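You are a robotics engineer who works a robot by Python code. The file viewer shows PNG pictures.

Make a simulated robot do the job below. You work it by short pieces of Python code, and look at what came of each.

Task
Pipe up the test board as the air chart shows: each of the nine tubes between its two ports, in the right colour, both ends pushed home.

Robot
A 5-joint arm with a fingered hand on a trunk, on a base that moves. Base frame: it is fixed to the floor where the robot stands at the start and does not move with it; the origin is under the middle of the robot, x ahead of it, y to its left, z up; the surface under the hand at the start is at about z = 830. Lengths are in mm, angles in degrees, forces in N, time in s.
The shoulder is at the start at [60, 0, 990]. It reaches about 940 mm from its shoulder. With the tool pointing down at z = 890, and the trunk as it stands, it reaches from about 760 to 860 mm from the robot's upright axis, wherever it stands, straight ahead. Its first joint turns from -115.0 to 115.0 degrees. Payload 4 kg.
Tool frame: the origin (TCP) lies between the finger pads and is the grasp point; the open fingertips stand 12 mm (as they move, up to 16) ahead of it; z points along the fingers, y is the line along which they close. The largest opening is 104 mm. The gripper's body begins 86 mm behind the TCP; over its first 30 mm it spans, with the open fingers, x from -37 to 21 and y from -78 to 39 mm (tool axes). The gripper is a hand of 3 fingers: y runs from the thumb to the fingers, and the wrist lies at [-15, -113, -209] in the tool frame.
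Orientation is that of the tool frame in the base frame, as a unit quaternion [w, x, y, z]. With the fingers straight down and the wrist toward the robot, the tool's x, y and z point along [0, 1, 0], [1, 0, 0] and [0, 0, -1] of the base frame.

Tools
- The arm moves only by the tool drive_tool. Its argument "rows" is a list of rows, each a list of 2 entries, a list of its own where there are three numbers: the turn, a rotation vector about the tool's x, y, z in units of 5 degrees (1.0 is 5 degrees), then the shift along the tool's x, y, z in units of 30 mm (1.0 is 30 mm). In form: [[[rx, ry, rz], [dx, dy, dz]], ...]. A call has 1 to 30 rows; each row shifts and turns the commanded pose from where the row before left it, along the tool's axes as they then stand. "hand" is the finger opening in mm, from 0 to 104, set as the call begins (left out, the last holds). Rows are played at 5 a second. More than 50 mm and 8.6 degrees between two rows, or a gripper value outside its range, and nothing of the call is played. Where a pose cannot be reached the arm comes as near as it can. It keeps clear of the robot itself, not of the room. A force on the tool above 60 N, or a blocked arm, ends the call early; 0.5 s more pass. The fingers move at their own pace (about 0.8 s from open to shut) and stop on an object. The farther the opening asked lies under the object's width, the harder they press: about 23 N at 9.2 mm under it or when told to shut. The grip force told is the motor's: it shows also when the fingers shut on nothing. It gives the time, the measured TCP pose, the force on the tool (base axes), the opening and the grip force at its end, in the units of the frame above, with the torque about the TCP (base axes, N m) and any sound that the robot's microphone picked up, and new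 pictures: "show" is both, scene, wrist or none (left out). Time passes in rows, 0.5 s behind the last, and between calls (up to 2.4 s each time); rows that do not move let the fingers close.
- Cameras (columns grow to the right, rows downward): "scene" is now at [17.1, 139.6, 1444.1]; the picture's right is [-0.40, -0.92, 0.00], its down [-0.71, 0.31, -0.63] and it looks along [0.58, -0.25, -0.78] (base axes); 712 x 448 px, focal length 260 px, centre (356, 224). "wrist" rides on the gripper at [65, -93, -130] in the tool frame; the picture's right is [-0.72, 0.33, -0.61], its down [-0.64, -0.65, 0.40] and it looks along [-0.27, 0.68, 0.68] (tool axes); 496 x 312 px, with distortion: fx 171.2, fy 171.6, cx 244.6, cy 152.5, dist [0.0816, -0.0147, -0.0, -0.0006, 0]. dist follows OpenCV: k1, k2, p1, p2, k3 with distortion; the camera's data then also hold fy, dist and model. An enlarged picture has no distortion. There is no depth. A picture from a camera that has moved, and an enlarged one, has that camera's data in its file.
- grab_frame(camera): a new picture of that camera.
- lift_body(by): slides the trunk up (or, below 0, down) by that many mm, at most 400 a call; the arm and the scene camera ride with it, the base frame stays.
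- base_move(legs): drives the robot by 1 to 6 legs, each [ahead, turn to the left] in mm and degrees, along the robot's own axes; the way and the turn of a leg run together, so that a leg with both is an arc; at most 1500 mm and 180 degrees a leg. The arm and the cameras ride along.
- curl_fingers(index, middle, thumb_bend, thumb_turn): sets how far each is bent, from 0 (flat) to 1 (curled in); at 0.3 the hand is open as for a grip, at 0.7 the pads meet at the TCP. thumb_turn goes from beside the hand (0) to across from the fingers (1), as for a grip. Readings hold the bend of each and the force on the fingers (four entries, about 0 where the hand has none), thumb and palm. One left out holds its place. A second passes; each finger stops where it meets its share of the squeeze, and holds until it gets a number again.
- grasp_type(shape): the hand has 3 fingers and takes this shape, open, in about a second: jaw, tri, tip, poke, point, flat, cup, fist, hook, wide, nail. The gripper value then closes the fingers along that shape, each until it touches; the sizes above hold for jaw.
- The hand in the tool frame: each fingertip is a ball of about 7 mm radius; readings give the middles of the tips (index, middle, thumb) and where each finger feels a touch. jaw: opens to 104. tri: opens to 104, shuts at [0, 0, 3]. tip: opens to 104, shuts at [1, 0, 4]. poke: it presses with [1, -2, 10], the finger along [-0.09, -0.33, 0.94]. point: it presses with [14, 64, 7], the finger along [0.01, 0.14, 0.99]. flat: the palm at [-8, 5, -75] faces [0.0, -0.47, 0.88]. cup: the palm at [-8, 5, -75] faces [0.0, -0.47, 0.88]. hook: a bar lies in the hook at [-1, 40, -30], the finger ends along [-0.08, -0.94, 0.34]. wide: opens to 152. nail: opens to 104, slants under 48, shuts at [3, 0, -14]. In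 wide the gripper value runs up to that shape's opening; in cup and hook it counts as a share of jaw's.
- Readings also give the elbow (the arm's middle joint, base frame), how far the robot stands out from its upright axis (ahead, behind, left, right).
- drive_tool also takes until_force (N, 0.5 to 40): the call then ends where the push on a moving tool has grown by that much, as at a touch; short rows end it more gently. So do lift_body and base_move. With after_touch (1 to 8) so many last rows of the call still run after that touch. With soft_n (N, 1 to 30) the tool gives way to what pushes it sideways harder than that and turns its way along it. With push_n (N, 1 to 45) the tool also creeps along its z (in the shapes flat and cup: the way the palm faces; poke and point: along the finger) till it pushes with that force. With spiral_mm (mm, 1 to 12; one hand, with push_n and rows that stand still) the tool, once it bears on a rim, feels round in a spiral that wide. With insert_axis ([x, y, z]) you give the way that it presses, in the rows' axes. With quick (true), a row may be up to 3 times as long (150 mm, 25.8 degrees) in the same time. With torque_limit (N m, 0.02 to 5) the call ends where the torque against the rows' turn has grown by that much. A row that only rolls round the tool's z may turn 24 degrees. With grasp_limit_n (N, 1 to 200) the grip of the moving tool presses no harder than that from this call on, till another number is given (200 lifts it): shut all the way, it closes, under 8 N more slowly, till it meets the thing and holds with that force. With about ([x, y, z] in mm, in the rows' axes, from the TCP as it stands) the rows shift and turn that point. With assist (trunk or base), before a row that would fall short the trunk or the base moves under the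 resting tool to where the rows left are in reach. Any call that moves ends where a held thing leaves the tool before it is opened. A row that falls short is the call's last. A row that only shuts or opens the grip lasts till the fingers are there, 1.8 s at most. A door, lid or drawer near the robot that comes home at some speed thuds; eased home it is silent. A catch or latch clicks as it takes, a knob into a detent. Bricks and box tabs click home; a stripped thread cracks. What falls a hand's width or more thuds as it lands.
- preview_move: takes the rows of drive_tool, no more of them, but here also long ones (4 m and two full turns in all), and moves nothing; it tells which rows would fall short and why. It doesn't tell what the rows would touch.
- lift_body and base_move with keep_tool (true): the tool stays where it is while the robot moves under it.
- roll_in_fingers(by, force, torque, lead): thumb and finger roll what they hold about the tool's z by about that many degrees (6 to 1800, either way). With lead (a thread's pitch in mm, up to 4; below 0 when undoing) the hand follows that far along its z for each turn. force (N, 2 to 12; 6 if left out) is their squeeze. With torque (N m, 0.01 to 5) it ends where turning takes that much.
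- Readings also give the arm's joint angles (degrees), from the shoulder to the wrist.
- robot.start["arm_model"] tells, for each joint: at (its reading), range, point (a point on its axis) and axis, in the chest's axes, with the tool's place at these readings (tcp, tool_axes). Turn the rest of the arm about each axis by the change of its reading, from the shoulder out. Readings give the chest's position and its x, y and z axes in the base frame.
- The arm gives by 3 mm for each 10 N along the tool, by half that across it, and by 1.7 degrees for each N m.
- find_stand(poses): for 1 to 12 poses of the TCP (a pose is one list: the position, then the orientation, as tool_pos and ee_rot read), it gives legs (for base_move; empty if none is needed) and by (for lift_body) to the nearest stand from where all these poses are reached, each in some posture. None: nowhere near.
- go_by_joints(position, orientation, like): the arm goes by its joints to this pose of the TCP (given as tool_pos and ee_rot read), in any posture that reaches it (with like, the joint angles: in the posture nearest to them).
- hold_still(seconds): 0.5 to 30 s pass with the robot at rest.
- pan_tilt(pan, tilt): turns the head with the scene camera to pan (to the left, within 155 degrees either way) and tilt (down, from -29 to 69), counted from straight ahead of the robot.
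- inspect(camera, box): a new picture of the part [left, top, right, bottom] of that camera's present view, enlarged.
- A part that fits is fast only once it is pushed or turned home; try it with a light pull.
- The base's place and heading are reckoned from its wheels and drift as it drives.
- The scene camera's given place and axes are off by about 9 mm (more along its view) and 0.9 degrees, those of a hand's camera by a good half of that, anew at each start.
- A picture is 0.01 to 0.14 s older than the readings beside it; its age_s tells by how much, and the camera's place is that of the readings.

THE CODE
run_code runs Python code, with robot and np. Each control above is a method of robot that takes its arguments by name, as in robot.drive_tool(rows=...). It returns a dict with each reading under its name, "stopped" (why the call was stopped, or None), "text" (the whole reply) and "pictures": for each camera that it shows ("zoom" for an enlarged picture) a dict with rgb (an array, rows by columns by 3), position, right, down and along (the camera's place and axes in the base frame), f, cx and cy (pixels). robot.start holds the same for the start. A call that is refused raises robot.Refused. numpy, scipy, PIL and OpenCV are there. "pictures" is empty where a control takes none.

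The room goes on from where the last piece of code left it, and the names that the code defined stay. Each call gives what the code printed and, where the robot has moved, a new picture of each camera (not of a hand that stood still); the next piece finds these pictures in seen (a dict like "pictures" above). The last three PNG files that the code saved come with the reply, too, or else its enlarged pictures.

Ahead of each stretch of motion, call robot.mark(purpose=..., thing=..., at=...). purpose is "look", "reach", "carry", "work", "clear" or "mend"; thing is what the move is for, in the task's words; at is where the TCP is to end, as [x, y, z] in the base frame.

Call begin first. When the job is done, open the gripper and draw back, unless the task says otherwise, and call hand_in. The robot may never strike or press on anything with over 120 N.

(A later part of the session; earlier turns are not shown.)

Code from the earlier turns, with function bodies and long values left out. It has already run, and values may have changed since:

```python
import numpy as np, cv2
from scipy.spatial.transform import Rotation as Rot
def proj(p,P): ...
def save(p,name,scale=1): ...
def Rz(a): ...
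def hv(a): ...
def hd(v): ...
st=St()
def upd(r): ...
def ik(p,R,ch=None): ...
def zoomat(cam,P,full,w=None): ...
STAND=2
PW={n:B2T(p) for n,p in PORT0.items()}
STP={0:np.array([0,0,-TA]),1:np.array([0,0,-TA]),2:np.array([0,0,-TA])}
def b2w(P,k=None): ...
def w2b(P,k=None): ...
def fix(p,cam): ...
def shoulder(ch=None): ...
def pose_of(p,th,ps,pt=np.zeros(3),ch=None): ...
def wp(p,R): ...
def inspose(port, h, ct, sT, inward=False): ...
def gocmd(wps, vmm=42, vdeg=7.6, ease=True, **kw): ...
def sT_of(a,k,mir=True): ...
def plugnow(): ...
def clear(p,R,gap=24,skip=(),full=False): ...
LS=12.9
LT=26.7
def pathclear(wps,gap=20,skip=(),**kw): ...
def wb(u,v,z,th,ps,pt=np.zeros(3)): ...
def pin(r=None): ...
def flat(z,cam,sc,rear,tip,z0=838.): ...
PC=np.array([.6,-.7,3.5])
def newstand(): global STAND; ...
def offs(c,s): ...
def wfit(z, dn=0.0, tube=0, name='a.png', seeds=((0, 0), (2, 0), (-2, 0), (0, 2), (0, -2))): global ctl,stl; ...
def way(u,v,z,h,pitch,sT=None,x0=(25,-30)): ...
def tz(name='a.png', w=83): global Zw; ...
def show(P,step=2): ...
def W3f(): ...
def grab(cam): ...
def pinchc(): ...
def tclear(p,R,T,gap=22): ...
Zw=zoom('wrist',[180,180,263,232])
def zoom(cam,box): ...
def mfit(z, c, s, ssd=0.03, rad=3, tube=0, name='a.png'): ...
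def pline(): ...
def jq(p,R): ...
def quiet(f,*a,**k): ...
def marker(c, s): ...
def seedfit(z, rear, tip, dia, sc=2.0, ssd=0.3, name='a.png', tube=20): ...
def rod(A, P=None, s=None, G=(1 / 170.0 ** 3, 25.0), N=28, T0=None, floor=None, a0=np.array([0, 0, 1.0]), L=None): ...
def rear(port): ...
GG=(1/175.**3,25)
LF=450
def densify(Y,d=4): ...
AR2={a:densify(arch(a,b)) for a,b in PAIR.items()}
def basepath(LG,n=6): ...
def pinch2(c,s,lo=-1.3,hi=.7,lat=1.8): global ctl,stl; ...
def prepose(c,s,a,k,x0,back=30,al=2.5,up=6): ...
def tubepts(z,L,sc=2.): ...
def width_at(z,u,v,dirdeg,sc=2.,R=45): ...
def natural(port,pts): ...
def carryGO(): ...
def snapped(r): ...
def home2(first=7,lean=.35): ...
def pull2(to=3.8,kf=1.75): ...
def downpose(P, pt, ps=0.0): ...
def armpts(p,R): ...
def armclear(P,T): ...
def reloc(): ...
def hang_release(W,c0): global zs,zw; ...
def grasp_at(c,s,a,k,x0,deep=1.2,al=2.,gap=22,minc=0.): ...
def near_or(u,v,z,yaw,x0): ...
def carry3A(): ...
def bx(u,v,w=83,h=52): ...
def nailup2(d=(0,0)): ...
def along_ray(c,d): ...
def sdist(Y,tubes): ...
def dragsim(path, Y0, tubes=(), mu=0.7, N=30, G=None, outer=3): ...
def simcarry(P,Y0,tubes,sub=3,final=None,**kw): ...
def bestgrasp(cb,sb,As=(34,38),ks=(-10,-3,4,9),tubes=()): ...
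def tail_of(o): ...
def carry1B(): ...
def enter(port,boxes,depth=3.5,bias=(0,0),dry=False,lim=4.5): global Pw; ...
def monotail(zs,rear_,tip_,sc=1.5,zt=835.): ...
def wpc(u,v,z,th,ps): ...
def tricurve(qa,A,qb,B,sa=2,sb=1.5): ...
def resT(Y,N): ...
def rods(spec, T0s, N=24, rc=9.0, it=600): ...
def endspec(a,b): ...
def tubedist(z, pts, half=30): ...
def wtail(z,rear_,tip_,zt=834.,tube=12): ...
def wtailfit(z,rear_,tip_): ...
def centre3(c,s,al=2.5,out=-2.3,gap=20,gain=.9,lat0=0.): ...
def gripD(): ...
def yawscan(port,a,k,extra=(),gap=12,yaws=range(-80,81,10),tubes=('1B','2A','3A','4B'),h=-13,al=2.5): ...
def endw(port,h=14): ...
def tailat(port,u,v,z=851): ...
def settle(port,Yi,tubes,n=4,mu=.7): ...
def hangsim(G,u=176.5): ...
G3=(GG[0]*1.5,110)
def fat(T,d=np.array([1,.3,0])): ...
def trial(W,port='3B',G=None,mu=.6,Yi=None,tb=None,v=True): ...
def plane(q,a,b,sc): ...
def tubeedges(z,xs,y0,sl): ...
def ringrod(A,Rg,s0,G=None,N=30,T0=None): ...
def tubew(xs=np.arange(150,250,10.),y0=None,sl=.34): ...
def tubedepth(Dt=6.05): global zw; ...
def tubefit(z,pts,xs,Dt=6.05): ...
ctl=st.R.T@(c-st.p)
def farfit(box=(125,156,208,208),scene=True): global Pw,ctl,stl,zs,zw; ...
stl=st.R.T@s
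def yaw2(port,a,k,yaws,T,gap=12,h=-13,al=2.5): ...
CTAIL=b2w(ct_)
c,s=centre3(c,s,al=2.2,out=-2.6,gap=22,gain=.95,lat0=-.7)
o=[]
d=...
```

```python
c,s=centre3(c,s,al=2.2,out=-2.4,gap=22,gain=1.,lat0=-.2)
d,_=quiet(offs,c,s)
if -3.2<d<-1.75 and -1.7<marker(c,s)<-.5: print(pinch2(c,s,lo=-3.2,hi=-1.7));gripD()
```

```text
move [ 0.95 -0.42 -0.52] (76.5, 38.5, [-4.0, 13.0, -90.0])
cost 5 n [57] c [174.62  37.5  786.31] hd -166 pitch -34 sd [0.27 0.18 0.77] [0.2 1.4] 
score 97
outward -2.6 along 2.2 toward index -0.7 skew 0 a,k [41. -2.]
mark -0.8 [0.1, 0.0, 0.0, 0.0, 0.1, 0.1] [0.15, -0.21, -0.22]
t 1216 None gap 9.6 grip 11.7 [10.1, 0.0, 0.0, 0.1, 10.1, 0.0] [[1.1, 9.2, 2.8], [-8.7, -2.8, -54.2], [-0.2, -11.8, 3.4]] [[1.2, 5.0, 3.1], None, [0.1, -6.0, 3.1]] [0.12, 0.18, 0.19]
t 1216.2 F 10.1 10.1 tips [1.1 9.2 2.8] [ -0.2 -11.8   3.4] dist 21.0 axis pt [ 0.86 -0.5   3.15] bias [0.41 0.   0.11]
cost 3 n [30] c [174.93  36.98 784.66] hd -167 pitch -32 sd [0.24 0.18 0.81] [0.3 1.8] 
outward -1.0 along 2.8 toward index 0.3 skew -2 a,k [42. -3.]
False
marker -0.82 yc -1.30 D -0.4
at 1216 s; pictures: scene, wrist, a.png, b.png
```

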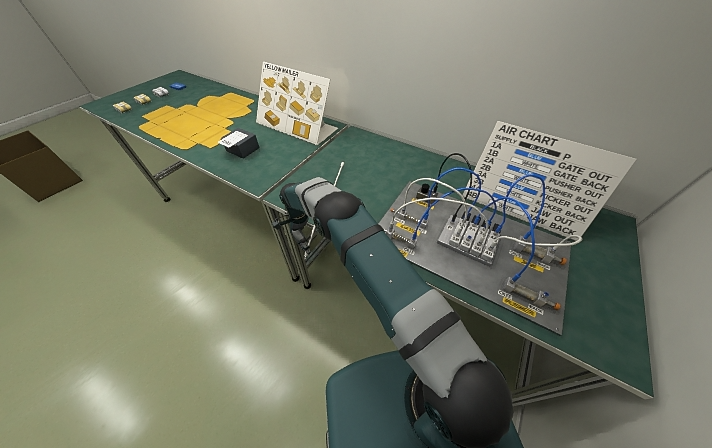

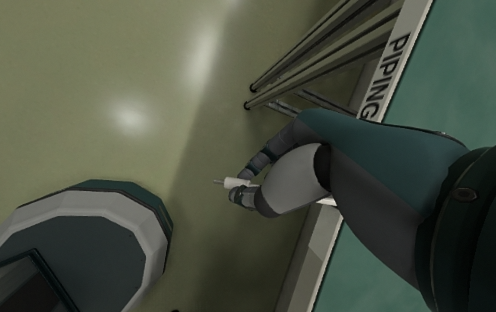

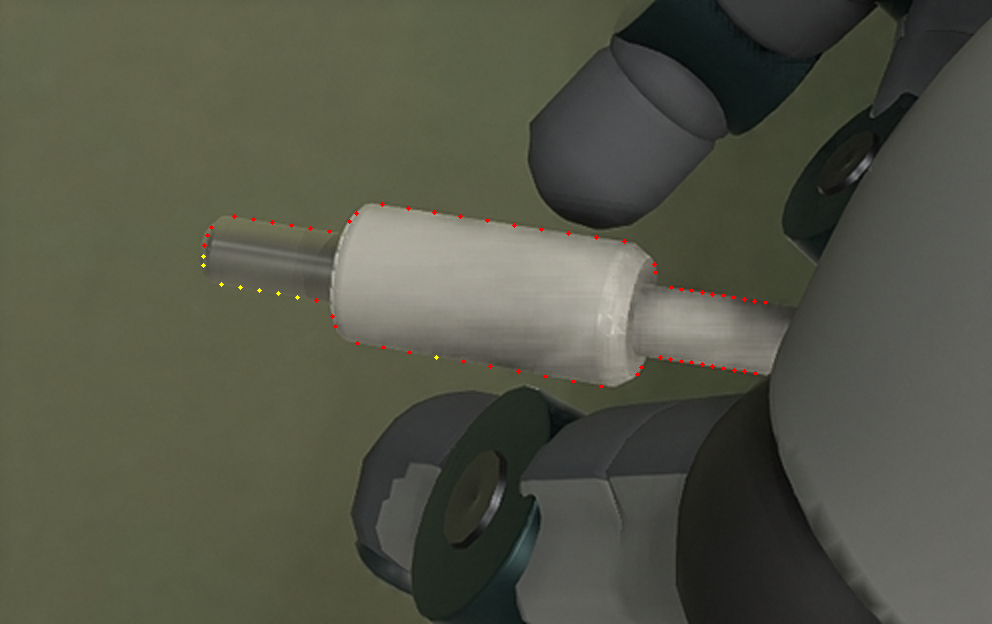

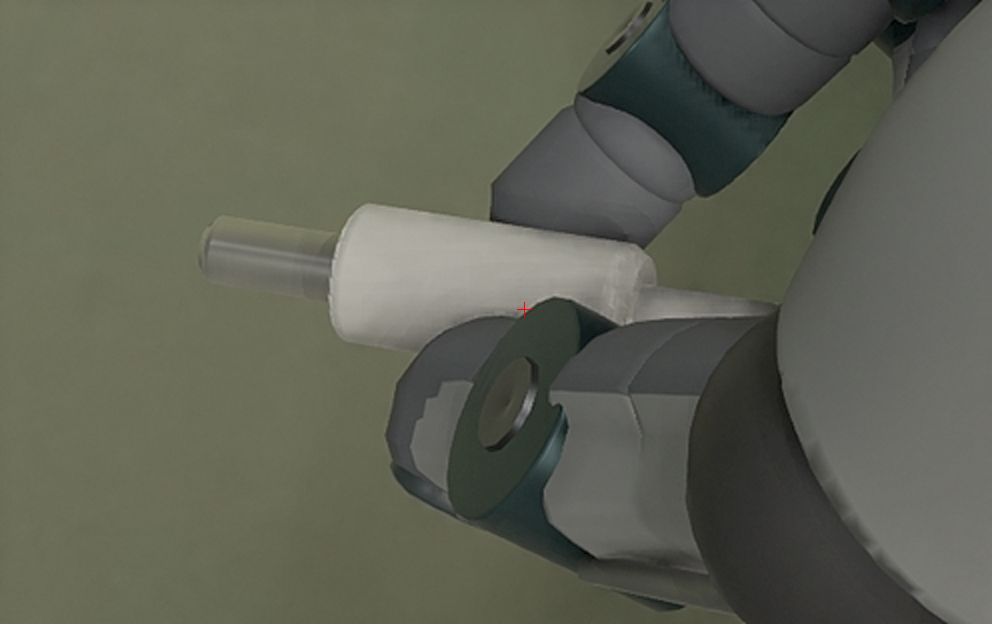

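```python
cb=b2w(plugnow()[0]);sb=Rz(STP[STAND][2])@plugnow()[1]
Y0=densify(np.array([cb-LS*sb,[225,28,815],[266,40,834],[330,58,840],[450,93,835],CTAIL-[12,4,0],CTAIL+[25,9,0]]))
TB2=[fat(AR2['3B'][::2],np.array([1,0,0])),fat(AR2['3A'][::2]),fat(AR2['2A'][::2],np.array([1,0,0]))]
class emul:
    def __init__(s,d,p=None): s.d=np.array(d,float);s.p=p
    def __enter__(s):
        s.o=(st.cp.copy(),st.p.copy(),st.R.copy(),st.cmd);st.cp=st.cp+s.d
        if s.p is not None: st.p,st.R=s.p;st.cmd=None
    def __exit__(s,*a): st.cp,st.p,st.R,st.cmd=s.o
BACK=130.;dB=-BACK*hv(st.base[2])
WA=[way(166,5,850,-164,-33,x0=(92,0)),way(165,-20,910,-158,-35,x0=(90,-10))]
st.cmd=None;PA=quiet(pathclear,WA,12,vmm=30,vdeg=5);PB_=[(PA[-1][0]+dB*t,PA[-1][1]) for t in (.25,.5,.75,1)]
def trial2(mk,G=None,mu=.7,v=True):
    with emul(dB,PB_[-1]):
        W=mk();PC_=quiet(pathclear,W,12,vmm=32,vdeg=5);J=np.array([ik(*x)[0] for x in PC_]);ok=all(ik(*x)[2] for x in PC_)
        if v: print([w[3:].round().tolist() for w in W],ok,J.min(0)[[0,1]].round(),J.max(0)[[0,3]].round(),min(clear(a,b,12)[0] for a,b in PC_),[min(tclear(a,b,AR2[t],12)[0] for a,b in PC_) for t in ('3B','3A','2A')])
    o=quiet(simcarry,PA+PB_+PC_+PC_[-1:]*2,Y0,TB2,sub=2,final='PB',G=G or G3,mu=mu,N=36)
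    def tl(Y): s_=Y[-1]-Y[-2];s_/=np.linalg.norm(s_);return Y[-2]+s_*LS,s_
    print('  ',[tuple(tl(Y)[0].round().astype(int).tolist()) for Y,M in o[10::3]]);cb_,sb_=tl(o[-1][0]);print('  end',cb_.round(),'hd %.0f p %.0f'%(hd(sb_),np.degrees(np.arcsin(sb_[2]))));return o
print(b2w(PB_[-1][0]))
def mkA(): return [way(110,-250,1000,-135,-45,x0=(75,-40)),way(205,-440,1050,-112,-52,x0=(60,-65)),way(290,-620,1050,-100,-58,x0=(50,-75)),way(352,-705,1000,-88,-74,x0=(38,-70)),endw('PB')]
def mkB(): return [way(140,-250,1000,-135,-45,x0=(75,-40)),way(245,-440,1050,-112,-52,x0=(60,-65)),way(310,-620,1050,-100,-58,x0=(50,-75)),way(356,-705,1000,-88,-74,x0=(38,-70)),endw('PB')]
for mk in (mkA,mkB): o_=trial2(mk)
```

```text
[  65.4  -103.54  910.  ]
[[79.0, -45.0], [69.0, -82.0], [49.0, -93.0], [33.0, -73.0], [35.0, -54.0]] True [-24.  -1.] [ 49. 138.] 36.4 [160, 191, 16]
   [(469, 83, 834), (437, 60, 838), (400, 23, 841), (366, -25, 844), (340, -86, 846), (326, -161, 846), (322, -236, 855), (324, -289, 855), (326, -319, 854), (328, -327, 853), (329, -329, 851), (329, -330, 851)]
  end [ 329. -330.  851.] hd 97 p -26
[[80.0, -48.0], [69.0, -83.0], [49.0, -93.0], [33.0, -73.0], [35.0, -54.0]] True [-24.   4.] [ 49. 136.] 36.4 [159, 156, 16]
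   [(471, 85, 834), (452, 68, 837), (425, 36, 841), (396, -10, 844), (371, -74, 845), (355, -153, 846), (342, -254, 833), (343, -289, 855), (344, -318, 854), (345, -326, 853), (345, -328, 852), (345, -328, 851)]
  end [ 345. -328.  851.] hd 95 p -26
at 1216 s; pictures: none, as the robot has not moved
```

```python
def at_shoulder(u,v): return emul(np.r_[(w2b(np.array([u,v,0.]))-shoulder())[:2],0])
for shv in ((-110,-330),(-130,-270)):
  with at_shoulder(*shv):
    for (u,v) in ((325,-330),(325,-350),(325,-370),(325,-390),(310,-370),(340,-375)):
        Y,T,M=rod(rear('PB'),np.array([u,v,860.]),G=(GG[0]*1.2,130));sb_=T[-1];zc=max(841+3*np.sqrt(1-sb_[2]**2)-LT*sb_[2],847)
        print(shv,(u,v),'hd %.0f p %.0f'%(hd(sb_),np.degrees(np.arcsin(sb_[2]))),bestgrasp([u,v,zc],sb_,As=(33,),ks=(-8,-3,4),tubes=[AR2['3A'],AR2['3B']])[:2])
    for a in (30,36): yaw2('2B',a,-3,(0,),{'1B':AR2['1B'],'3B':AR2['3B'],'3A':AR2['3A']})
```

```text
(-110, -330) (325, -330) hd 98 p -31 []
(-110, -330) (325, -350) hd 98 p -40 [(5.6, 33, -8, [77.0, 24.0], [41, 38]), (3.1, 33, -3, [89.0, 29.0], [15, 0])]
(-110, -330) (325, -370) hd 98 p -49 [(12.3, 33, -8, [63.0, 10.0], [58, 90]), (10.4, 33, -3, [70.0, 10.0], [55, 71])]
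(-110, -330) (325, -390) hd 99 p -57 [(17.0, 33, -8, [55.0, -2.0], [66, 102]), (15.3, 33, -3, [60.0, -2.0], [64, 96])]
(-110, -330) (310, -370) hd 101 p -47 [(11.2, 33, -8, [66.0, 10.0], [63, 96]), (9.3, 33, -3, [73.0, 11.0], [61, 77])]
(-110, -330) (340, -375) hd 96 p -51 [(14.6, 33, -8, [58.0, 6.0], [55, 89]), (12.8, 33, -3, [64.0, 7.0], [53, 73])]
2B 30 -3 az -14 (15.9, 15.7) {'1B': (-16, [-4.0, 13.0, -90.0]), '3B': (3, [-9.0, -25.0, -113.0]), '3A': (37, [-15.0, -66.0, -146.0])}
2B 36 -3 az -14 (13.3, 11.7) {'1B': (-8, [-3.0, 26.0, -82.0]), '3B': (13, [-9.0, -25.0, -113.0]), '3A': (40, [-15.0, -66.0, -146.0])}
(-130, -270) (325, -330) hd 98 p -31 [(-5.9, 33, -8, [110.0, 41.0], [-39, -37]), (-10.9, 33, -8, [132.0, 57.0], [-6, -3])]
(-130, -270) (325, -350) hd 98 p -40 [(5.0, 33, -8, [80.0, 20.0], [35, 27]), (3.1, 33, -3, [89.0, 23.0], [14, -1])]
(-130, -270) (325, -370) hd 98 p -49 [(11.4, 33, -8, [66.0, 7.0], [56, 74]), (9.7, 33, -3, [73.0, 7.0], [50, 57])]
(-130, -270) (325, -390) hd 99 p -57 [(16.1, 33, -8, [58.0, -4.0], [65, 99]), (14.5, 33, -3, [63.0, -5.0], [63, 87])]
(-130, -270) (310, -370) hd 101 p -47 [(10.3, 33, -8, [69.0, 7.0], [62, 81]), (8.7, 33, -3, [75.0, 7.0], [58, 65])]
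(-130, -270) (340, -375) hd 96 p -51 [(13.6, 33, -8, [61.0, 4.0], [52, 74]), (11.9, 33, -3, [68.0, 4.0], [48, 59])]
2B 30 -3 az -19 (17.8, 18.2) {'1B': (-20, [-4.0, 13.0, -90.0]), '3B': (2, [-9.0, -25.0, -113.0]), '3A': (29, [-15.0, -66.0, -146.0])}
2B 36 -3 az -19 (15.4, 14.4) {'1B': (-10, [-4.0, 13.0, -90.0]), '3B': (11, [-9.0, -25.0, -113.0]), '3A': (31, [-15.0, -66.0, -146.0])}
at 1216 s; pictures: none, as the robot has not moved
```

```python
def mkC(): return [way(110,-250,1010,-135,-45,x0=(75,-40)),way(205,-440,1080,-112,-53,x0=(60,-65)),way(280,-620,1110,-102,-58,x0=(50,-75)),way(340,-725,1085,-92,-68,x0=(38,-75)),way(370,-718,995,-85,-84,x0=(35,-60)),endw('PB')]
def mkD(): return [way(110,-250,1010,-135,-45,x0=(75,-40)),way(205,-450,1080,-112,-53,x0=(60,-65)),way(275,-640,1100,-102,-58,x0=(50,-75)),way(335,-750,1065,-92,-68,x0=(38,-75)),way(368,-728,990,-85,-84,x0=(35,-60)),endw('PB')]
for mk in (mkC,mkD):
    o_=trial2(mk);o_=trial2(mk,G=(GG[0]*1.1,140),mu=.9,v=False)
```

```text
[[79.0, -45.0], [68.0, -81.0], [50.0, -92.0], [35.0, -81.0], [33.0, -61.0], [35.0, -54.0]] True [-25.  -8.] [ 50. 136.] 36.4 [160, 199, 16]
   [(468, 83, 834), (436, 60, 838), (397, 21, 842), (361, -29, 845), (331, -98, 848), (314, -182, 858), (310, -279, 859), (315, -351, 860), (321, -396, 859), (323, -395, 858), (321, -390, 858), (320, -385, 858)]
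  end [ 320. -382.  857.] hd 99 p -53
   [(470, 82, 836), (436, 58, 841), (396, 19, 845), (358, -33, 848), (327, -104, 850), (312, -188, 860), (310, -288, 861), (318, -361, 862), (324, -406, 861), (325, -405, 861), (325, -401, 860), (324, -398, 860)]
  end [ 324. -397.  860.] hd 99 p -60
[[79.0, -45.0], [68.0, -82.0], [49.0, -93.0], [33.0, -80.0], [33.0, -61.0], [35.0, -54.0]] True [-25.  -8.] [ 53. 138.] 36.4 [160, 199, 16]
   [(469, 83, 834), (437, 61, 838), (399, 23, 842), (363, -26, 845), (332, -92, 848), (313, -178, 849), (307, -262, 859), (309, -341, 859), (314, -392, 858), (317, -403, 857), (316, -397, 858), (315, -391, 858)]
  end [ 314. -387.  858.] hd 98 p -54
   [(470, 83, 836), (438, 59, 841), (398, 22, 845), (360, -29, 848), (328, -97, 850), (312, -177, 851), (306, -270, 861), (311, -350, 861), (316, -401, 860), (319, -412, 860), (318, -407, 860), (318, -403, 860)]
  end [ 317. -400.  860.] hd 101 p -61
at 1216 s; pictures: none, as the robot has not moved
```

```python
LG=[[-130.,0.]];basepath(LG)
robot.mark(purpose='carry',thing='white tube to PUSHER BACK',at=w2b(PW['PB']+[0,0,44]).round().tolist())
st.cmd=None;r=gocmd(WA,vmm=30,vdeg=5)
r=upd(robot.base_move(legs=LG));print(r['stopped'],st.base);newstand();pin();tz('b.png');Z=reloc();print(STP[STAND],b2w(shoulder()),b2w(st.p))
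wfit(Zw,name=None);gripD()
g=fix(grab('scene'),'scene');z=zoomat('scene',w2b(np.array([420,50,835.])),g,w=170);save(z,'s.png',1.4)
```

```text
chest front u 105 legs [569, 647, 228] end (array([-210.38, -640.41]), np.float64(39.98741667341339))
t 1218 stop None pos [161.7   3.8 909.1] err [-0.62  0.91 -0.9 ] rot err 0.2 F [0.5, -0.3, 0.9] gap 9.6 grip 11.4
None [-231.5 -597.2   37.2]
t 1219.7 F 10.7 10.5 tips [0.9 9.9 2.7] [ -0.2 -11.8   3.4] dist 21.7 axis pt [-0.08 -0.37  3.51] bias [-0.45  0.07  0.51]
[('2B', np.float64(0.1)), ('PB', np.float64(0.2)), ('2B', np.float64(0.1))] [  1.04 -31.47   2.56] base at [-203.56 -638.41    0.  ] hd 39.8
[  1.04 -31.47   2.56] [-155.32 -602.93 1149.11] [  71.96 -101.97  908.2 ]
cost 5 n [33] c [ 63.15 -75.67 905.85] hd -168 pitch -30 sd [0.32 0.12 1.04] [0.2 2. ] 
outward -1.5 along 2.8 toward index 0.1 skew -1 a,k [50. -2.]
marker -0.96 yc -0.95 D -0.2
at 1223 s; pictures: scene, wrist, b.png, s.png
```

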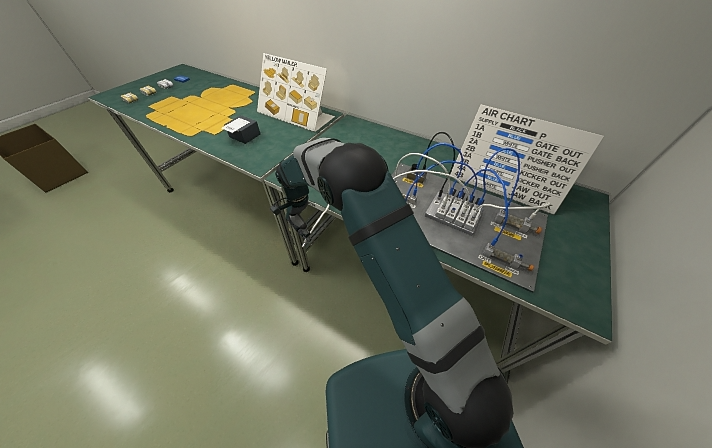

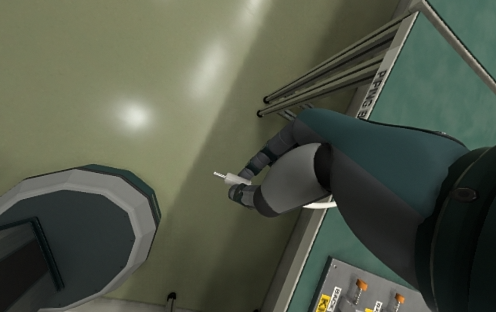

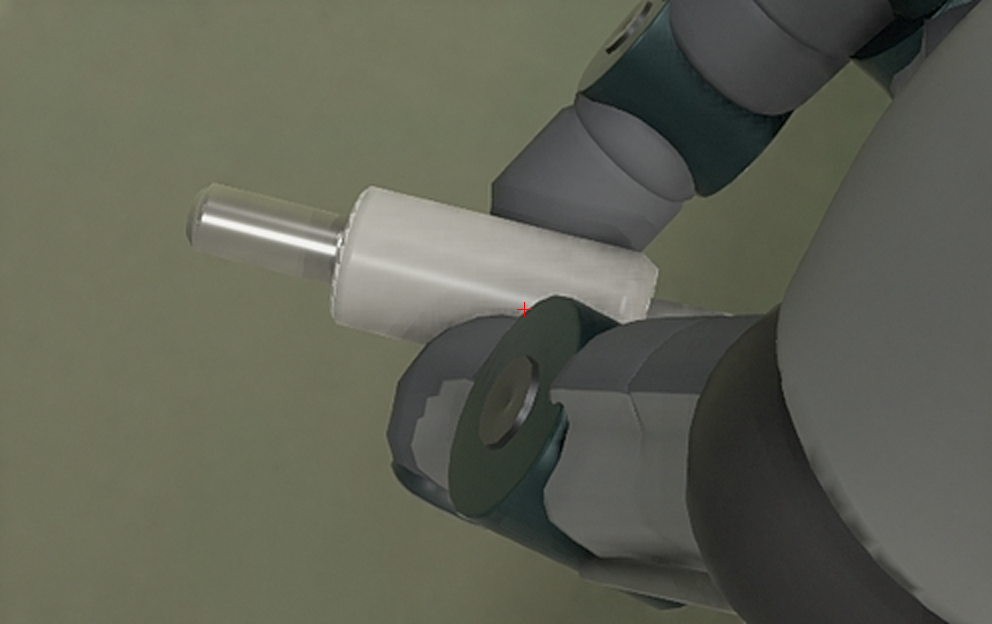

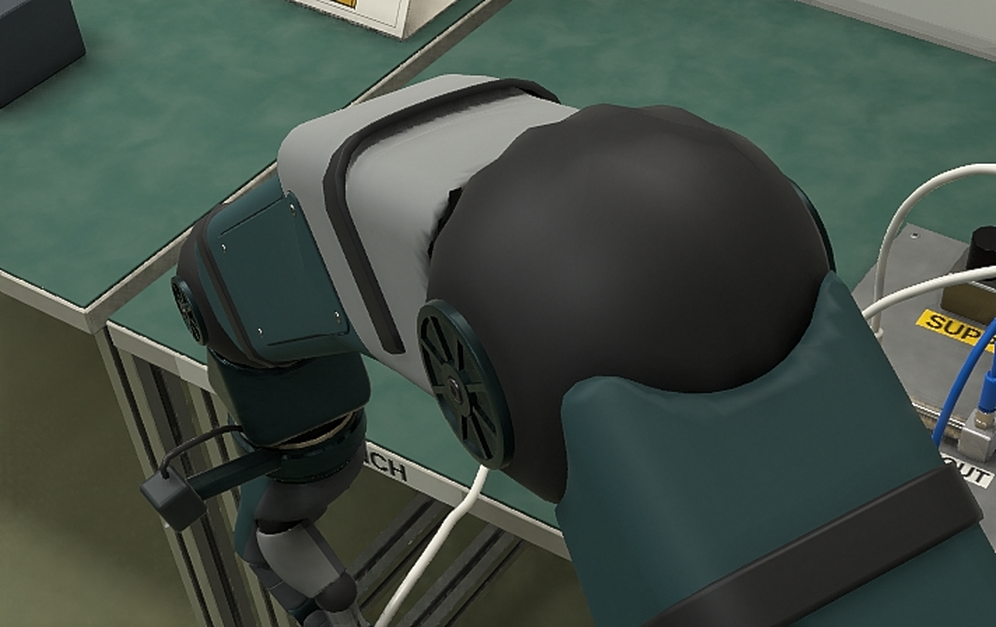

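```python
stl_m=stl.copy();stl=sT_of(46,-3,True)
def mkE(): return [way(112,-250,1005,-136,-43,x0=(75,-40)),way(210,-440,1072,-113,-52,x0=(60,-65)),way(286,-620,1098,-102,-57,x0=(50,-75)),way(343,-722,1075,-92,-68,x0=(38,-75)),way(370,-717,995,-85,-84,x0=(35,-60)),wp(*inspose('PB',18,ctl,sT_of(43,-4,True)))]
W=mkE();print([w[3:].round() for w in W]);st.cmd=None;P=pathclear(W,12,vmm=32,vdeg=5);show(P,3)
for k in ('2A','3B'): print([tclear(a,b,AR2[k],12)[0] for a,b in P])
```

```text
[array([ 78., -48.]), array([ 66., -84.]), array([ 47., -96.]), array([ 31., -83.]), array([ 30., -64.]), array([ 33., -54.])]
n 33 all ok True qmin [-25.  -8.   0.  82.   0. -38. -96.] qmax [ 50.  48.   0. 139.   0.  49. -14.]
[189.6, 198.3, 205.6, 209.7, 212.9, 215.9, 218.7, 220.3, 221.1, 221.9, 222.9, 224.5, 226.5, 229.0, 232.2, 233.4, 218.8, 203.7, 191.5, 182.4, 175.6, 170.5, 167.6, 165.3, 162.7, 158.0, 145.3, 128.4, 110.3, 92.7, 69.0, 49.3, 39.9]
   [  73. -112.  917.] True [-25.  48.  82.  49. -14.] tube dir 20 pitch -32  y-share 0.69 189.6
   [  88. -176.  964.] True [-21.  33. 100.  41. -31.] tube dir 32 pitch -37  y-share 0.72 209.7
   [ 114. -255. 1007.] True [-15.  18. 115.  35. -49.] tube dir 45 pitch -43  y-share 0.70 218.7
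   [ 152. -334. 1041.] True [ -5.   7. 125.  31. -67.] tube dir 57 pitch -48  y-share 0.62 221.9
   [ 196. -413. 1066.] True [  7.  -1. 130.  28. -81.] tube dir 65 pitch -51  y-share 0.48 226.5
   [ 234. -496. 1083.] True [ 20.  -6. 135.  22. -89.] tube dir 70 pitch -54  y-share 0.29 233.4
   [ 269. -582. 1096.] True [ 32.  -7. 138.  11. -95.] tube dir 76 pitch -56  y-share 0.00 191.5
   [ 303. -657. 1095.] True [ 42.  -3. 139.  -4. -94.] tube dir 80 pitch -59  y-share -0.30 170.5
   [ 332. -712. 1084.] True [ 48.   4. 138. -19. -87.] tube dir 86 pitch -65  y-share -0.58 162.7
   [ 360. -720. 1039.] True [ 49.  15. 134. -29. -74.] tube dir 89 pitch -76  y-share -0.74 128.4
   [ 374. -714.  970.] True [ 49.  27. 131. -37. -59.] tube dir 101 pitch -88  y-share -0.92 69.0
   [ 377. -710.  942.] True [ 49.  31. 129. -38. -54.] tube dir -77 pitch -87  y-share 0.95 39.9
[529, 515, 499, 481, 462, 443, 423, 397, 368, 339, 310, 281, 253, 226, 200, 178, 158, 141, 122, 106, 95, 89, 84, 79, 77, 75, 64, 52, 42, 32, 23, 18, 17]
[287, 284, 281, 273, 263, 255, 249, 242, 234, 226, 219, 213, 207, 202, 198, 195, 194, 195, 197, 198, 199, 202, 206, 211, 216, 216, 206, 195, 185, 177, 169, 163, 161]
at 1223 s; pictures: none, as the robot has not moved
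```

```python
r=gocmd(W[:2],vmm=32,vdeg=5);pin();tz('b.png');stl=stl_m;wfit(Zw,name=None);gripD()
g=fix(grab('scene'),'scene');z=zoomat('scene',w2b(np.array([340,-170,870.])),g,w=170);save(z,'s.png',1.4)
```

```text
t 1227 stop None pos [ 187.4 -419.  1073.4] err [-3.11 -1.54  1.4 ] rot err 0.3 F [0.1, -0.6, 0.6] gap 9.2 grip 11.9
t 1227.4 F 10.4 10.1 tips [1.2 9.9 4.7] [ -0.3 -11.1   1.9] dist 21.2 axis pt [1.13 0.87 3.22] bias [ 0.27  0.04 -0.47]
cost 14 n [21] c [ 185.92 -421.39 1069.42] hd -131 pitch -42 sd [0.58 0.24 0.73] [0.7 2.4] 
outward -1.6 along 2.4 toward index 1.3 skew 2 a,k [60. -6.]
marker -2.16 yc -0.60 D -1.6
at 1230 s; pictures: scene, wrist, b.png, s.png
```

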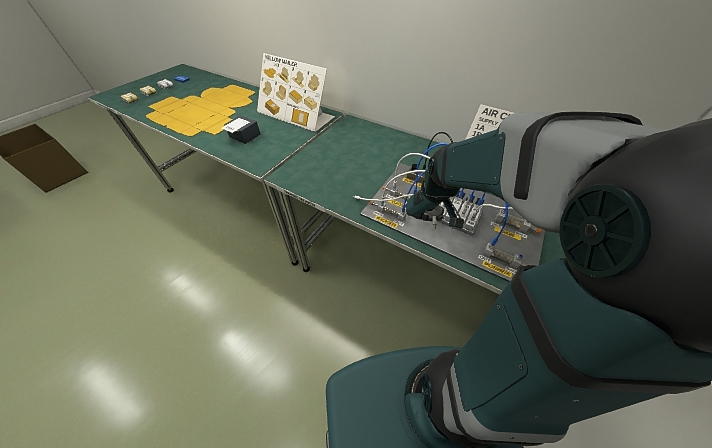

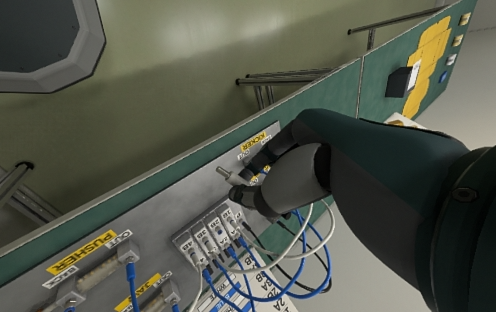

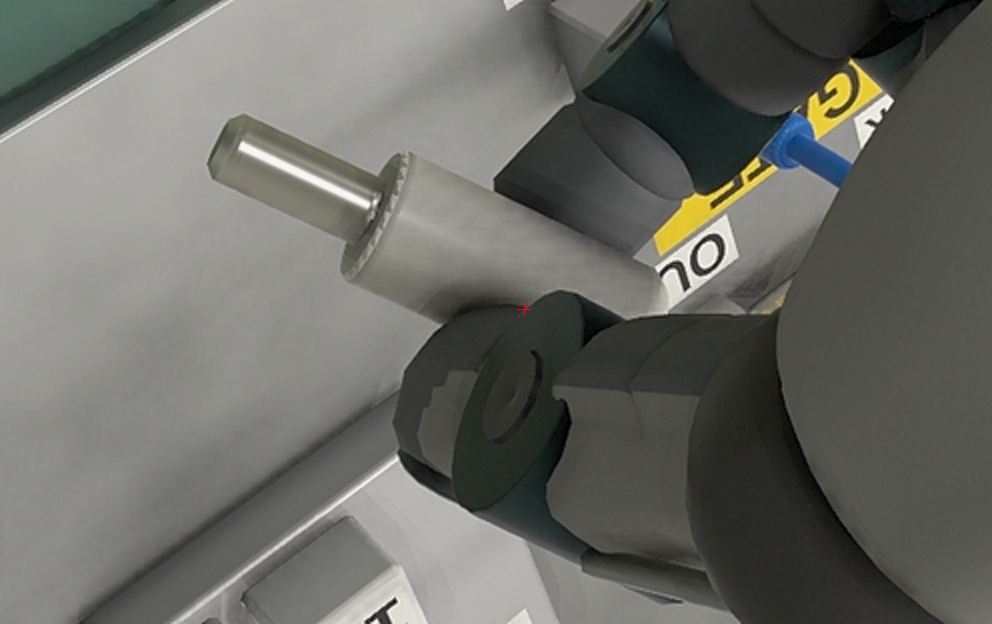

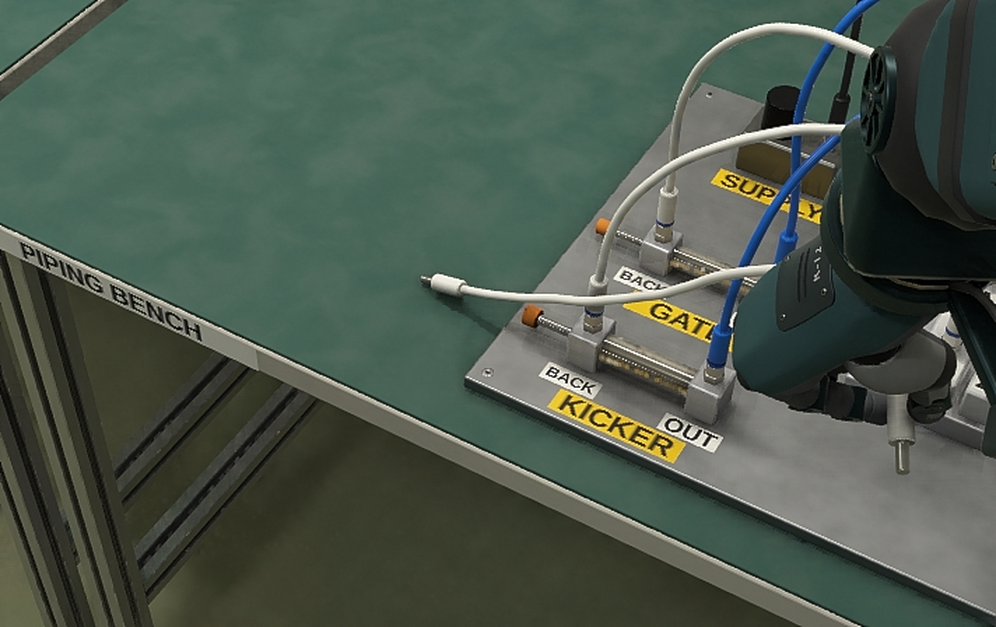

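```python
c,s=seedfit(Zw,(640,322),(224,148),146,name=None,tube=0)
ctl=st.R.T@(c-st.p);stl=st.R.T@s;wfit(Zw,name='a.png',seeds=((0,0),(1,0),(-1,0),(0,1),(0,-1)));gripD();print(st.r['touch'])
zt=zoomat('scene',w2b(np.array([360,-110,850.])),g);save(zt,'s.png',1.5);ct_,st_=flat(z,'scene',1.4,(462,289),(423,279),z0=838)
```

```text
cost 3 n [37] c [ 184.61 -421.96 1070.62] hd -144 pitch -33 sd [0.62 0.28 0.73] [0.2 4.9] 
score 77 board [ 204.31 -444.76 1070.62] hd -142 pitch -33
outward -2.3 along 3.2 toward index 0.2 skew 1 a,k [74. -5.]
cost 5 n [37] c [ 185.13 -421.74 1069.95] hd -144 pitch -31 sd [0.43 0.18 0.58] [0.2 2.8] 
outward -1.6 along 3.1 toward index 0.7 skew -0 a,k [75. -6.]
marker -1.87 yc -0.60 D -1.2
[[0.3, 6.6, 3.7], None, [1.7, -4.9, 3.2]]
len 28.9 board [ 376.55 -110.53  838.  ] hd base 99 rel radial 59 dist 727
at 1232 s; pictures: a.png, s.png
```

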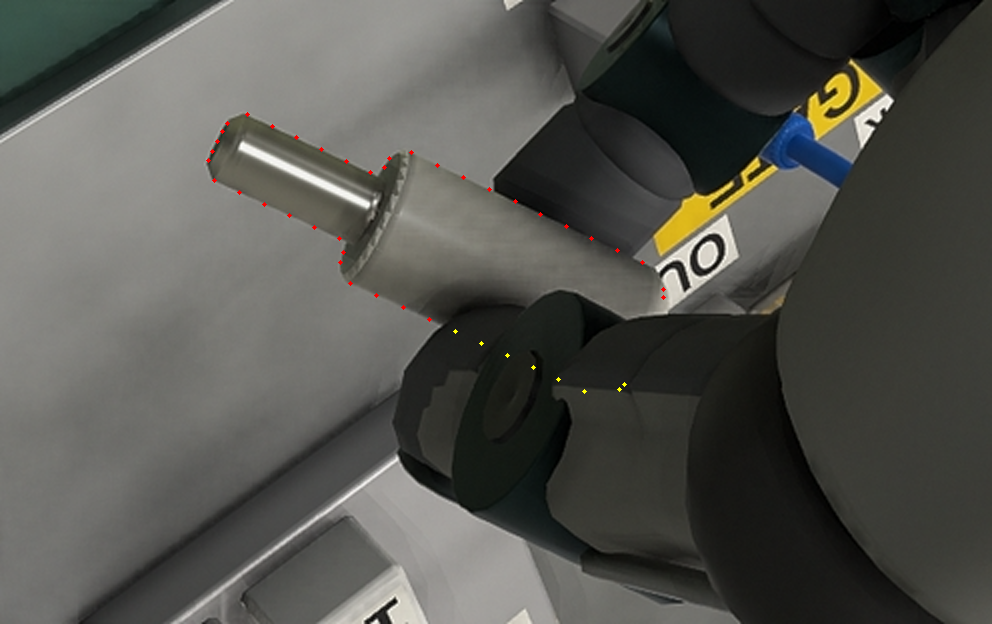

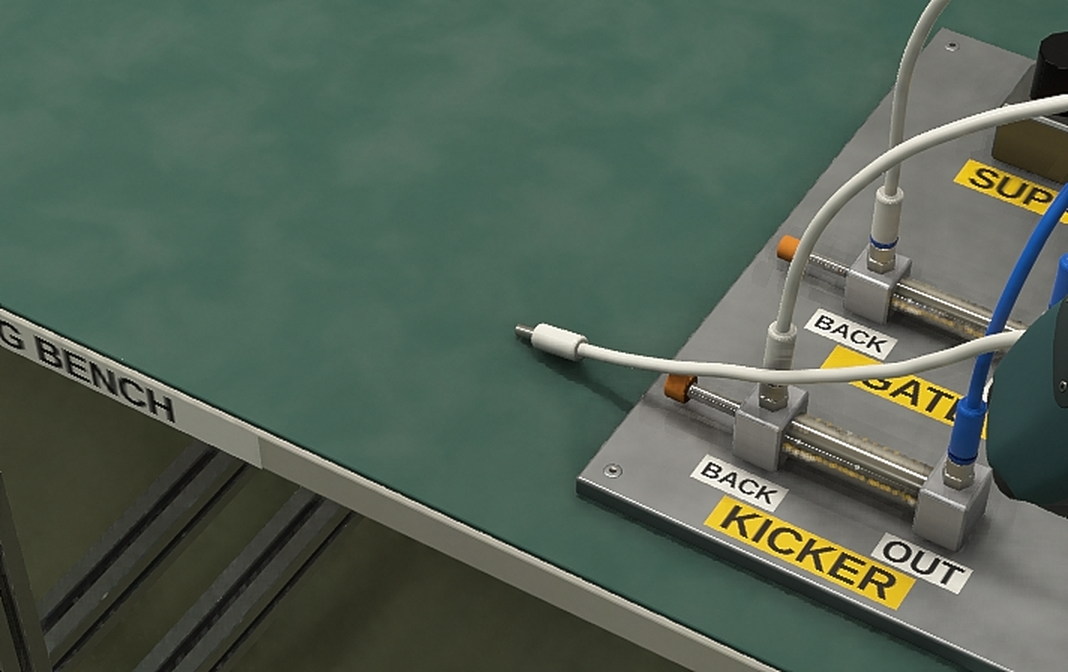

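```python
ct_,st_=monotail(zt,(582,348),(518,330));cb=b2w(plugnow()[0]);sb=Rz(STP[STAND][2])@plugnow()[1];ctb=b2w(ct_);stb=Rz(STP[STAND][2])@st_
q=fix(z,'scene');im=cv2.resize(z['rgb'],None,fx=1.4,fy=1.4,interpolation=cv2.INTER_CUBIC)
for (wf,mp),col in (((1,150),(255,0,0)),((2,75),(0,255,0)),((3.5,30),(0,0,255)),((6,20),(255,255,0))):
    Y,T,M=rod(cb-LS*sb,ctb,G=(GG[0]*wf,mp),a0=-sb,T0=np.tile((ctb-cb)/np.linalg.norm(ctb-cb),(29,1))+np.linspace(.8,-.4,29)[:,None]*[0,0,1])
    M0=np.cross(-sb,T[0])*2/(LF/28)*1000;print(wf,'tail hd %.0f p %.0f'%(hd(T[-1]),np.degrees(np.arcsin(T[-1,2]))),'M',M0.round(1),'about pinch %.1f'%(M0@(Rz(STP[STAND][2])@pline())),np.linalg.norm(Y[-1]-ctb).round(1))
    for P_ in Y: cv2.circle(im,tuple((np.array(proj(q,w2b(P_)))*1.4).astype(int).tolist()),2,col,-1)
save(im,'a.png');print(np.linalg.norm(ctb-(cb-LS*sb)))
```

```text
cost 30 n [64] c [ 365.65 -100.7   843.49] hd 77 pitch -19 sd [0.56 0.3  0.59] [1.1 0.9] 
[ 370.82 -115.73  843.49] hd 80 pitch -19 rad 43
1 tail hd 81 p -43 M [-8.8  8.6  2.6] about pinch 5.7 0.0
2 tail hd 84 p -23 M [-10.4  12.1   1.2] about pinch 9.4 0.1
3.5 tail hd 76 p -8 M [-15.3  17.2   2.4] about pinch 13.0 0.1
6 tail hd 70 p -1 M [-21.4  22.9   4.4] about pinch 16.7 0.1
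427.56971310580525
at 1232 s; pictures: d.png, a.png
```

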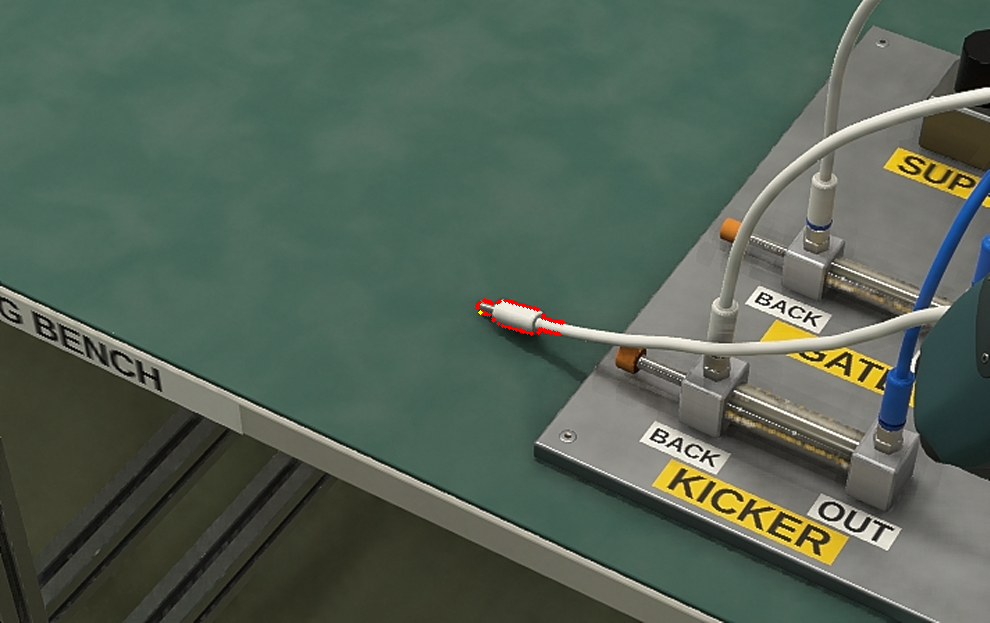

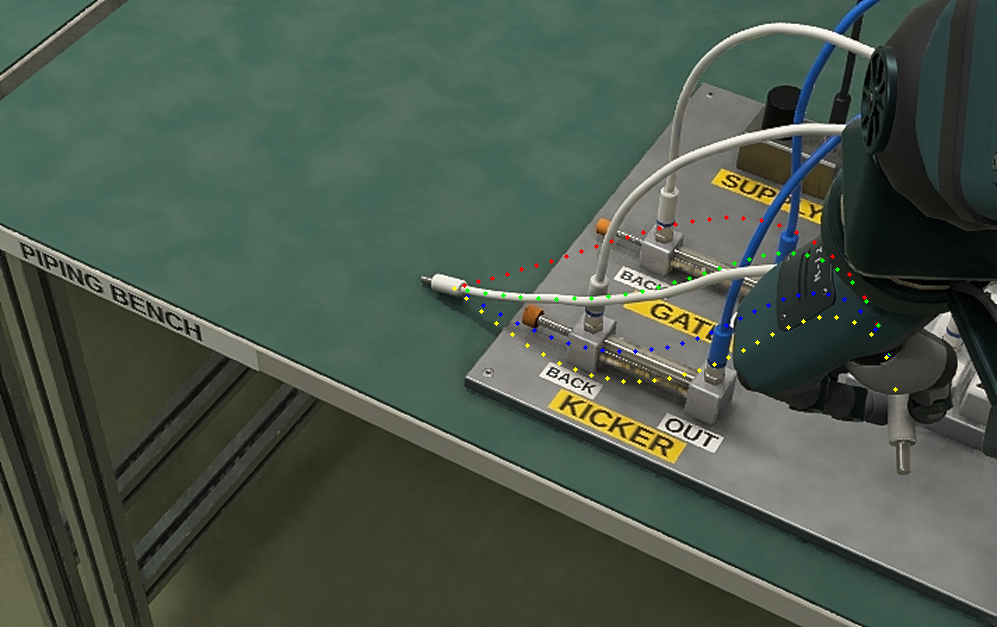

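```python
G4=(GG[0]*2.1,70)
Ynow,_,_=rod(cb-LS*sb,ctb,G=G4,a0=-sb,T0=np.tile((ctb-cb)/np.linalg.norm(ctb-cb),(29,1))+np.linspace(.8,-.4,29)[:,None]*[0,0,1]);Ynow=np.r_[Ynow,[ctb+.8*LT*stb]]
def pivsim(P,Y,a,k=-5,Mc=9.6,mu=.7,final='PB',G=None,amin=35):
    out=[];Rb=Rz(STP[STAND][2]);PP_=[(st.p,st.R)]+list(P);Q=[]
    for (p0,R0),(p1,R1) in zip(PP_,PP_[1:]): Q+=[((p0+p1)/2,Rot.from_matrix([R0,R1]).mean().as_matrix()),(p1,R1)]
    for p,R in Q:
        for it in range(4):
            sT=sT_of(a,k,True);A=b2w(p+R@(PC+2.8*sT-LS*sT));a0=-Rb@R@sT
            Y2,M=dragsim([(A,a0)],np.r_[A[None],Y[1:]] if it==0 and False else Y,TB2,mu=mu,N=36,G=G or G4,outer=3)[0];m=M@(Rb@R[:,1])
            if abs(m)<Mc or (m<0 and a<=amin): break
            a=max(amin,a+np.sign(m)*min(4,(abs(m)-Mc)*2+.5))
        Y=Y2;out.append((Y,a,m))
    if final:
        for Y,M in dragsim([(rear(final)+[0,0,z_],np.array([0,0,1.])) for z_ in (25,12,0,0,0)],Y,TB2,mu=mu,N=36,G=G or G4): pass
        out.append((Y,a,0))
    def tl(Y): s_=Y[-1]-Y[-2];s_/=np.linalg.norm(s_);return Y[-2]+s_*LS,s_
    print('  ',[(*tl(Y)[0].round().astype(int).tolist(),'a%.0f'%a) for Y,a,m in out[::4]]);cb_,sb_=tl(out[-1][0]);print('  end',cb_.round(),'hd %.0f p %.0f'%(hd(sb_),np.degrees(np.arcsin(sb_[2]))),'umin %.0f'%out[-1][0][:,0].min());return out
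WE=wp(*inspose('PB',18,PC+2.8*sT_of(38,-5),sT_of(38,-5)))
C2={'1':[wb(230,-560,1100,52,-92),wb(290,-680,1110,38,-90),wb(345,-740,1075,32,-75),wb(370,-722,995,33,-58),WE],
    '2':[wb(225,-560,1110,52,-92),wb(280,-690,1135,38,-90),wb(335,-765,1100,32,-75),wb(365,-735,1005,33,-58),WE]}
for k_,W in C2.items():
    P=quiet(pathclear,W,12,vmm=32,vdeg=5);J=np.array([ik(*x)[0] for x in P]);print(k_,all(ik(*x)[2] for x in P),J[:,1].min().round(),J[:,3].max().round(),len(P));o_=pivsim(P,Ynow,75)
```

```text
1 True -14.0 144.0 20
   [(371, -117, 841, 'a87'), (365, -164, 849, 'a93'), (344, -248, 850, 'a103'), (352, -345, 843, 'a156'), (357, -396, 843, 'a181'), (358, -428, 843, 'a198'), (358, -434, 843, 'a207'), (358, -435, 843, 'a208'), (359, -431, 843, 'a208'), (360, -425, 843, 'a184'), (344, -419, 842, 'a184')]
  end [ 344. -419.  842.] hd 42 p -4 umin 245
2 True -17.0 144.0 21
   [(371, -117, 841, 'a87'), (348, -180, 841, 'a104'), (345, -274, 845, 'a137'), (349, -355, 843, 'a164'), (351, -416, 843, 'a182'), (352, -459, 843, 'a196'), (352, -475, 843, 'a205'), (351, -478, 843, 'a207'), (351, -477, 843, 'a207'), (322, -459, 844, 'a206'), (182, -718, 545, 'a206')]
  end [ 199. -722.  613.] hd -176 p -85 umin 197
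at 1232 s; pictures: none, as the robot has not moved
```

```python
def freea(Ph,th,ps,tail,As=(35,50,65,80),k=-5):
    p,R=pose_of(w2b(np.array(Ph,float)),th,ps);Rb=Rz(STP[STAND][2]);o=[];tail=np.array(tail,float)
    for a in As:
        sT=sT_of(a,k,True);A=b2w(p+R@(PC+2.8*sT-LS*sT));a0=-Rb@R@sT;d=(tail-A)/np.linalg.norm(tail-A)
        Y,T,M=rod(A,tail,G=G4,a0=a0,N=20,T0=np.tile(d,(21,1))+np.linspace(1,0,21)[:,None]**2*(a0-d)+np.linspace(.4,-.4,21)[:,None]*[0,0,1])
        M0=np.cross(a0,T[0])*2/(LF/20)*1000;o.append('a%d hd%.0f el%.0f m%.0f|%.0f'%(a,hd(a0),np.degrees(np.arcsin(a0[2])),M0@(Rb@R[:,1]),np.linalg.norm(M0)))
    j=jq(p,R);print(Ph,th,ps,j[0],j[1][1:3],o)
for th,ps in ((66,-84),(66,-60),(55,-84),(55,-105),(45,-90),(45,-110),(35,-90),(35,-110)): freea((235,-470,1100),th,ps,(355,-150,845))
for th,ps in ((45,-90),(35,-90),(35,-105),(25,-90),(25,-105),(15,-95)): freea((295,-620,1100),th,ps,(335,-280,855))
```

```text
(235, -470, 1100) 66 -84 True [-3, 127] ['a35 hd80 el53 m6|23', 'a50 hd58 el48 m8|20', 'a65 hd41 el40 m10|19', 'a80 hd28 el29 m10|19']
(235, -470, 1100) 66 -60 True [-2, 125] ['a35 hd45 el60 m3|29', 'a50 hd23 el51 m7|29', 'a65 hd9 el40 m9|28', 'a80 hd-0 el27 m10|27']
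(235, -470, 1100) 55 -84 True [-8, 136] ['a35 hd95 el58 m4|28', 'a50 hd67 el57 m7|25', 'a65 hd44 el50 m9|23', 'a80 hd29 el40 m10|22']
(235, -470, 1100) 55 -105 True [-9, 138] ['a35 hd115 el46 m7|26', 'a50 hd93 el47 m6|21', 'a65 hd73 el43 m6|16', 'a80 hd56 el36 m9|16']
(235, -470, 1100) 45 -90 True [-11, 144] ['a35 hd116 el56 m2|31', 'a50 hd88 el60 m5|28', 'a65 hd60 el57 m7|25', 'a80 hd39 el49 m9|23']
(235, -470, 1100) 45 -110 True [-12, 146] ['a35 hd128 el42 m5|28', 'a50 hd108 el46 m5|24', 'a65 hd87 el46 m5|19', 'a80 hd66 el42 m6|15']
(235, -470, 1100) 35 -90 False [-12, 151] ['a35 hd130 el54 m-2|35', 'a50 hd106 el63 m2|33', 'a65 hd72 el64 m6|31', 'a80 hd43 el59 m9|28']
(235, -470, 1100) 35 -110 False [-12, 153] ['a35 hd136 el39 m1|30', 'a50 hd119 el46 m3|27', 'a65 hd97 el50 m4|23', 'a80 hd74 el49 m5|20']
(295, -620, 1100) 45 -90 True [-5, 138] ['a35 hd94 el56 m-8|21', 'a50 hd67 el60 m-5|24', 'a65 hd39 el57 m-3|28', 'a80 hd18 el49 m-0|31']
(295, -620, 1100) 35 -90 True [-5, 144] ['a35 hd109 el54 m-11|22', 'a50 hd85 el63 m-9|26', 'a65 hd51 el64 m-7|30', 'a80 hd22 el59 m-4|33']
(295, -620, 1100) 35 -105 True [-5, 146] ['a35 hd113 el43 m-9|19', 'a50 hd95 el50 m-6|18', 'a65 hd71 el54 m-3|21', 'a80 hd46 el52 m-2|24']
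(295, -620, 1100) 25 -90 False [-3, 150] ['a35 hd121 el50 m-14|23', 'a50 hd104 el62 m-13|27', 'a65 hd71 el70 m-12|31', 'a80 hd30 el68 m-9|36']
(295, -620, 1100) 25 -105 False [-2, 151] ['a35 hd121 el38 m-11|19', 'a50 hd106 el49 m-10|20', 'a65 hd85 el57 m-7|22', 'a80 hd57 el59 m-5|25']
(295, -620, 1100) 15 -95 False [3, 154] ['a35 hd129 el41 m-15|22', 'a50 hd119 el55 m-15|25', 'a65 hd100 el66 m-14|29', 'a80 hd60 el72 m-12|34']
at 1232 s; pictures: none, as the robot has not moved
```

```python
C2={'3':[wb(222,-480,1105,54,-106),wb(262,-590,1118,43,-110),wb(315,-700,1112,32,-105),wb(352,-745,1070,24,-92),wb(370,-725,1000,25,-72),WE],
    '4':[wb(210,-470,1125,56,-106),wb(255,-580,1150,43,-112),wb(312,-690,1130,32,-106),wb(352,-735,1070,24,-92),wb(370,-720,1000,25,-72),WE]}
for k_,W in C2.items():
    P=quiet(pathclear,W,12,vmm=32,vdeg=5);J=np.array([ik(*x)[0] for x in P]);print(k_,all(ik(*x)[2] for x in P),J[:,1].min().round(),J[:,3].max().round(),len(P),[tclear(a,b,AR2['2A'],12)[0] for a,b in P]);o_=pivsim(P,Ynow,75,Mc=10.2)
```

```text
3 True -15.0 145.0 27 [225, 223, 219, 212, 200, 182, 166, 149, 133, 121, 112, 106, 99, 94, 91, 88, 80, 68, 56, 44, 36, 30, 25, 22, 20, 20, 21]
   [(372, -116, 840, 'a85'), (372, -116, 840, 'a100'), (370, -136, 845, 'a102'), (347, -191, 852, 'a102'), (344, -262, 853, 'a102'), (359, -339, 846, 'a102'), (387, -395, 854, 'a102'), (412, -444, 854, 'a102'), (413, -453, 854, 'a102'), (410, -455, 855, 'a102'), (407, -457, 853, 'a102'), (398, -459, 852, 'a102'), (394, -459, 855, 'a106'), (393, -457, 867, 'a135')]
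  end [ 390. -460.  846.] hd 127 p -11 umin 376
4 False -20.0 144.0 28 [226, 226, 224, 222, 219, 207, 192, 176, 159, 145, 134, 124, 115, 105, 95, 87, 81, 71, 59, 48, 39, 32, 27, 23, 20, 19, 20, 21]
   [(372, -116, 840, 'a85'), (372, -117, 841, 'a102'), (367, -142, 845, 'a103'), (330, -214, 835, 'a103'), (345, -273, 855, 'a103'), (360, -343, 855, 'a103'), (388, -401, 855, 'a103'), (412, -444, 854, 'a103'), (413, -449, 854, 'a103'), (412, -450, 854, 'a103'), (402, -455, 853, 'a103'), (399, -457, 852, 'a103'), (395, -456, 859, 'a128'), (395, -454, 873, 'a140'), (393, -455, 843, 'a140')]
  end [ 393. -455.  843.] hd 123 p -4 umin 376
at 1232 s; pictures: none, as the robot has not moved
```

```python
W=[wb(212,-478,1110,55,-105),wb(252,-585,1122,44,-109)]
P=pathclear(W,12,vmm=24,vdeg=5)
r=gocmd(W,vmm=24,vdeg=5,hand=0,grasp_limit_n=16);pin();tz('b.png');wfit(Zw,name='a.png');gripD()
g=fix(grab('scene'),'scene');z=zoomat('scene',w2b(np.array([330,-300,900.])),g,w=170);save(z,'s.png',1.4)
```

```text
n 11 all ok True qmin [  11.  -18.    0.  132.    0.    4. -109.] qmax [ 32.  -3.   0. 146.   0.  26. -86.]
[233.0, 240.6, 248.6, 257.0, 264.7, 265.2, 253.3, 241.8, 231.2, 224.0, 221.0]
t 1238 stop None pos [ 222.6 -564.2 1122.3] err [-3.39 -0.01  0.3 ] rot err 0.3 F [0.1, -0.2, 0.0] gap 6.0 grip 16.2
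t 1237.7 F 15.2 15.3 tips [1.2 9.9 4.7] [  2.4 -11.3   3.2] dist 21.3 axis pt [ 2.33 -0.23  2.38] bias [ 0.55  0.04 -1.74]
cost 6 n [17] c [ 224.17 -567.39 1117.85] hd -101 pitch -55 sd [0.6  0.16 0.33] [2.4 0.9] 
outward -0.3 along 2.2 toward index 1.5 skew 1 a,k [58.  2.]
marker -1.55 yc -0.70 D -0.9
at 1240 s; pictures: scene, wrist, b.png, a.png, s.png
```

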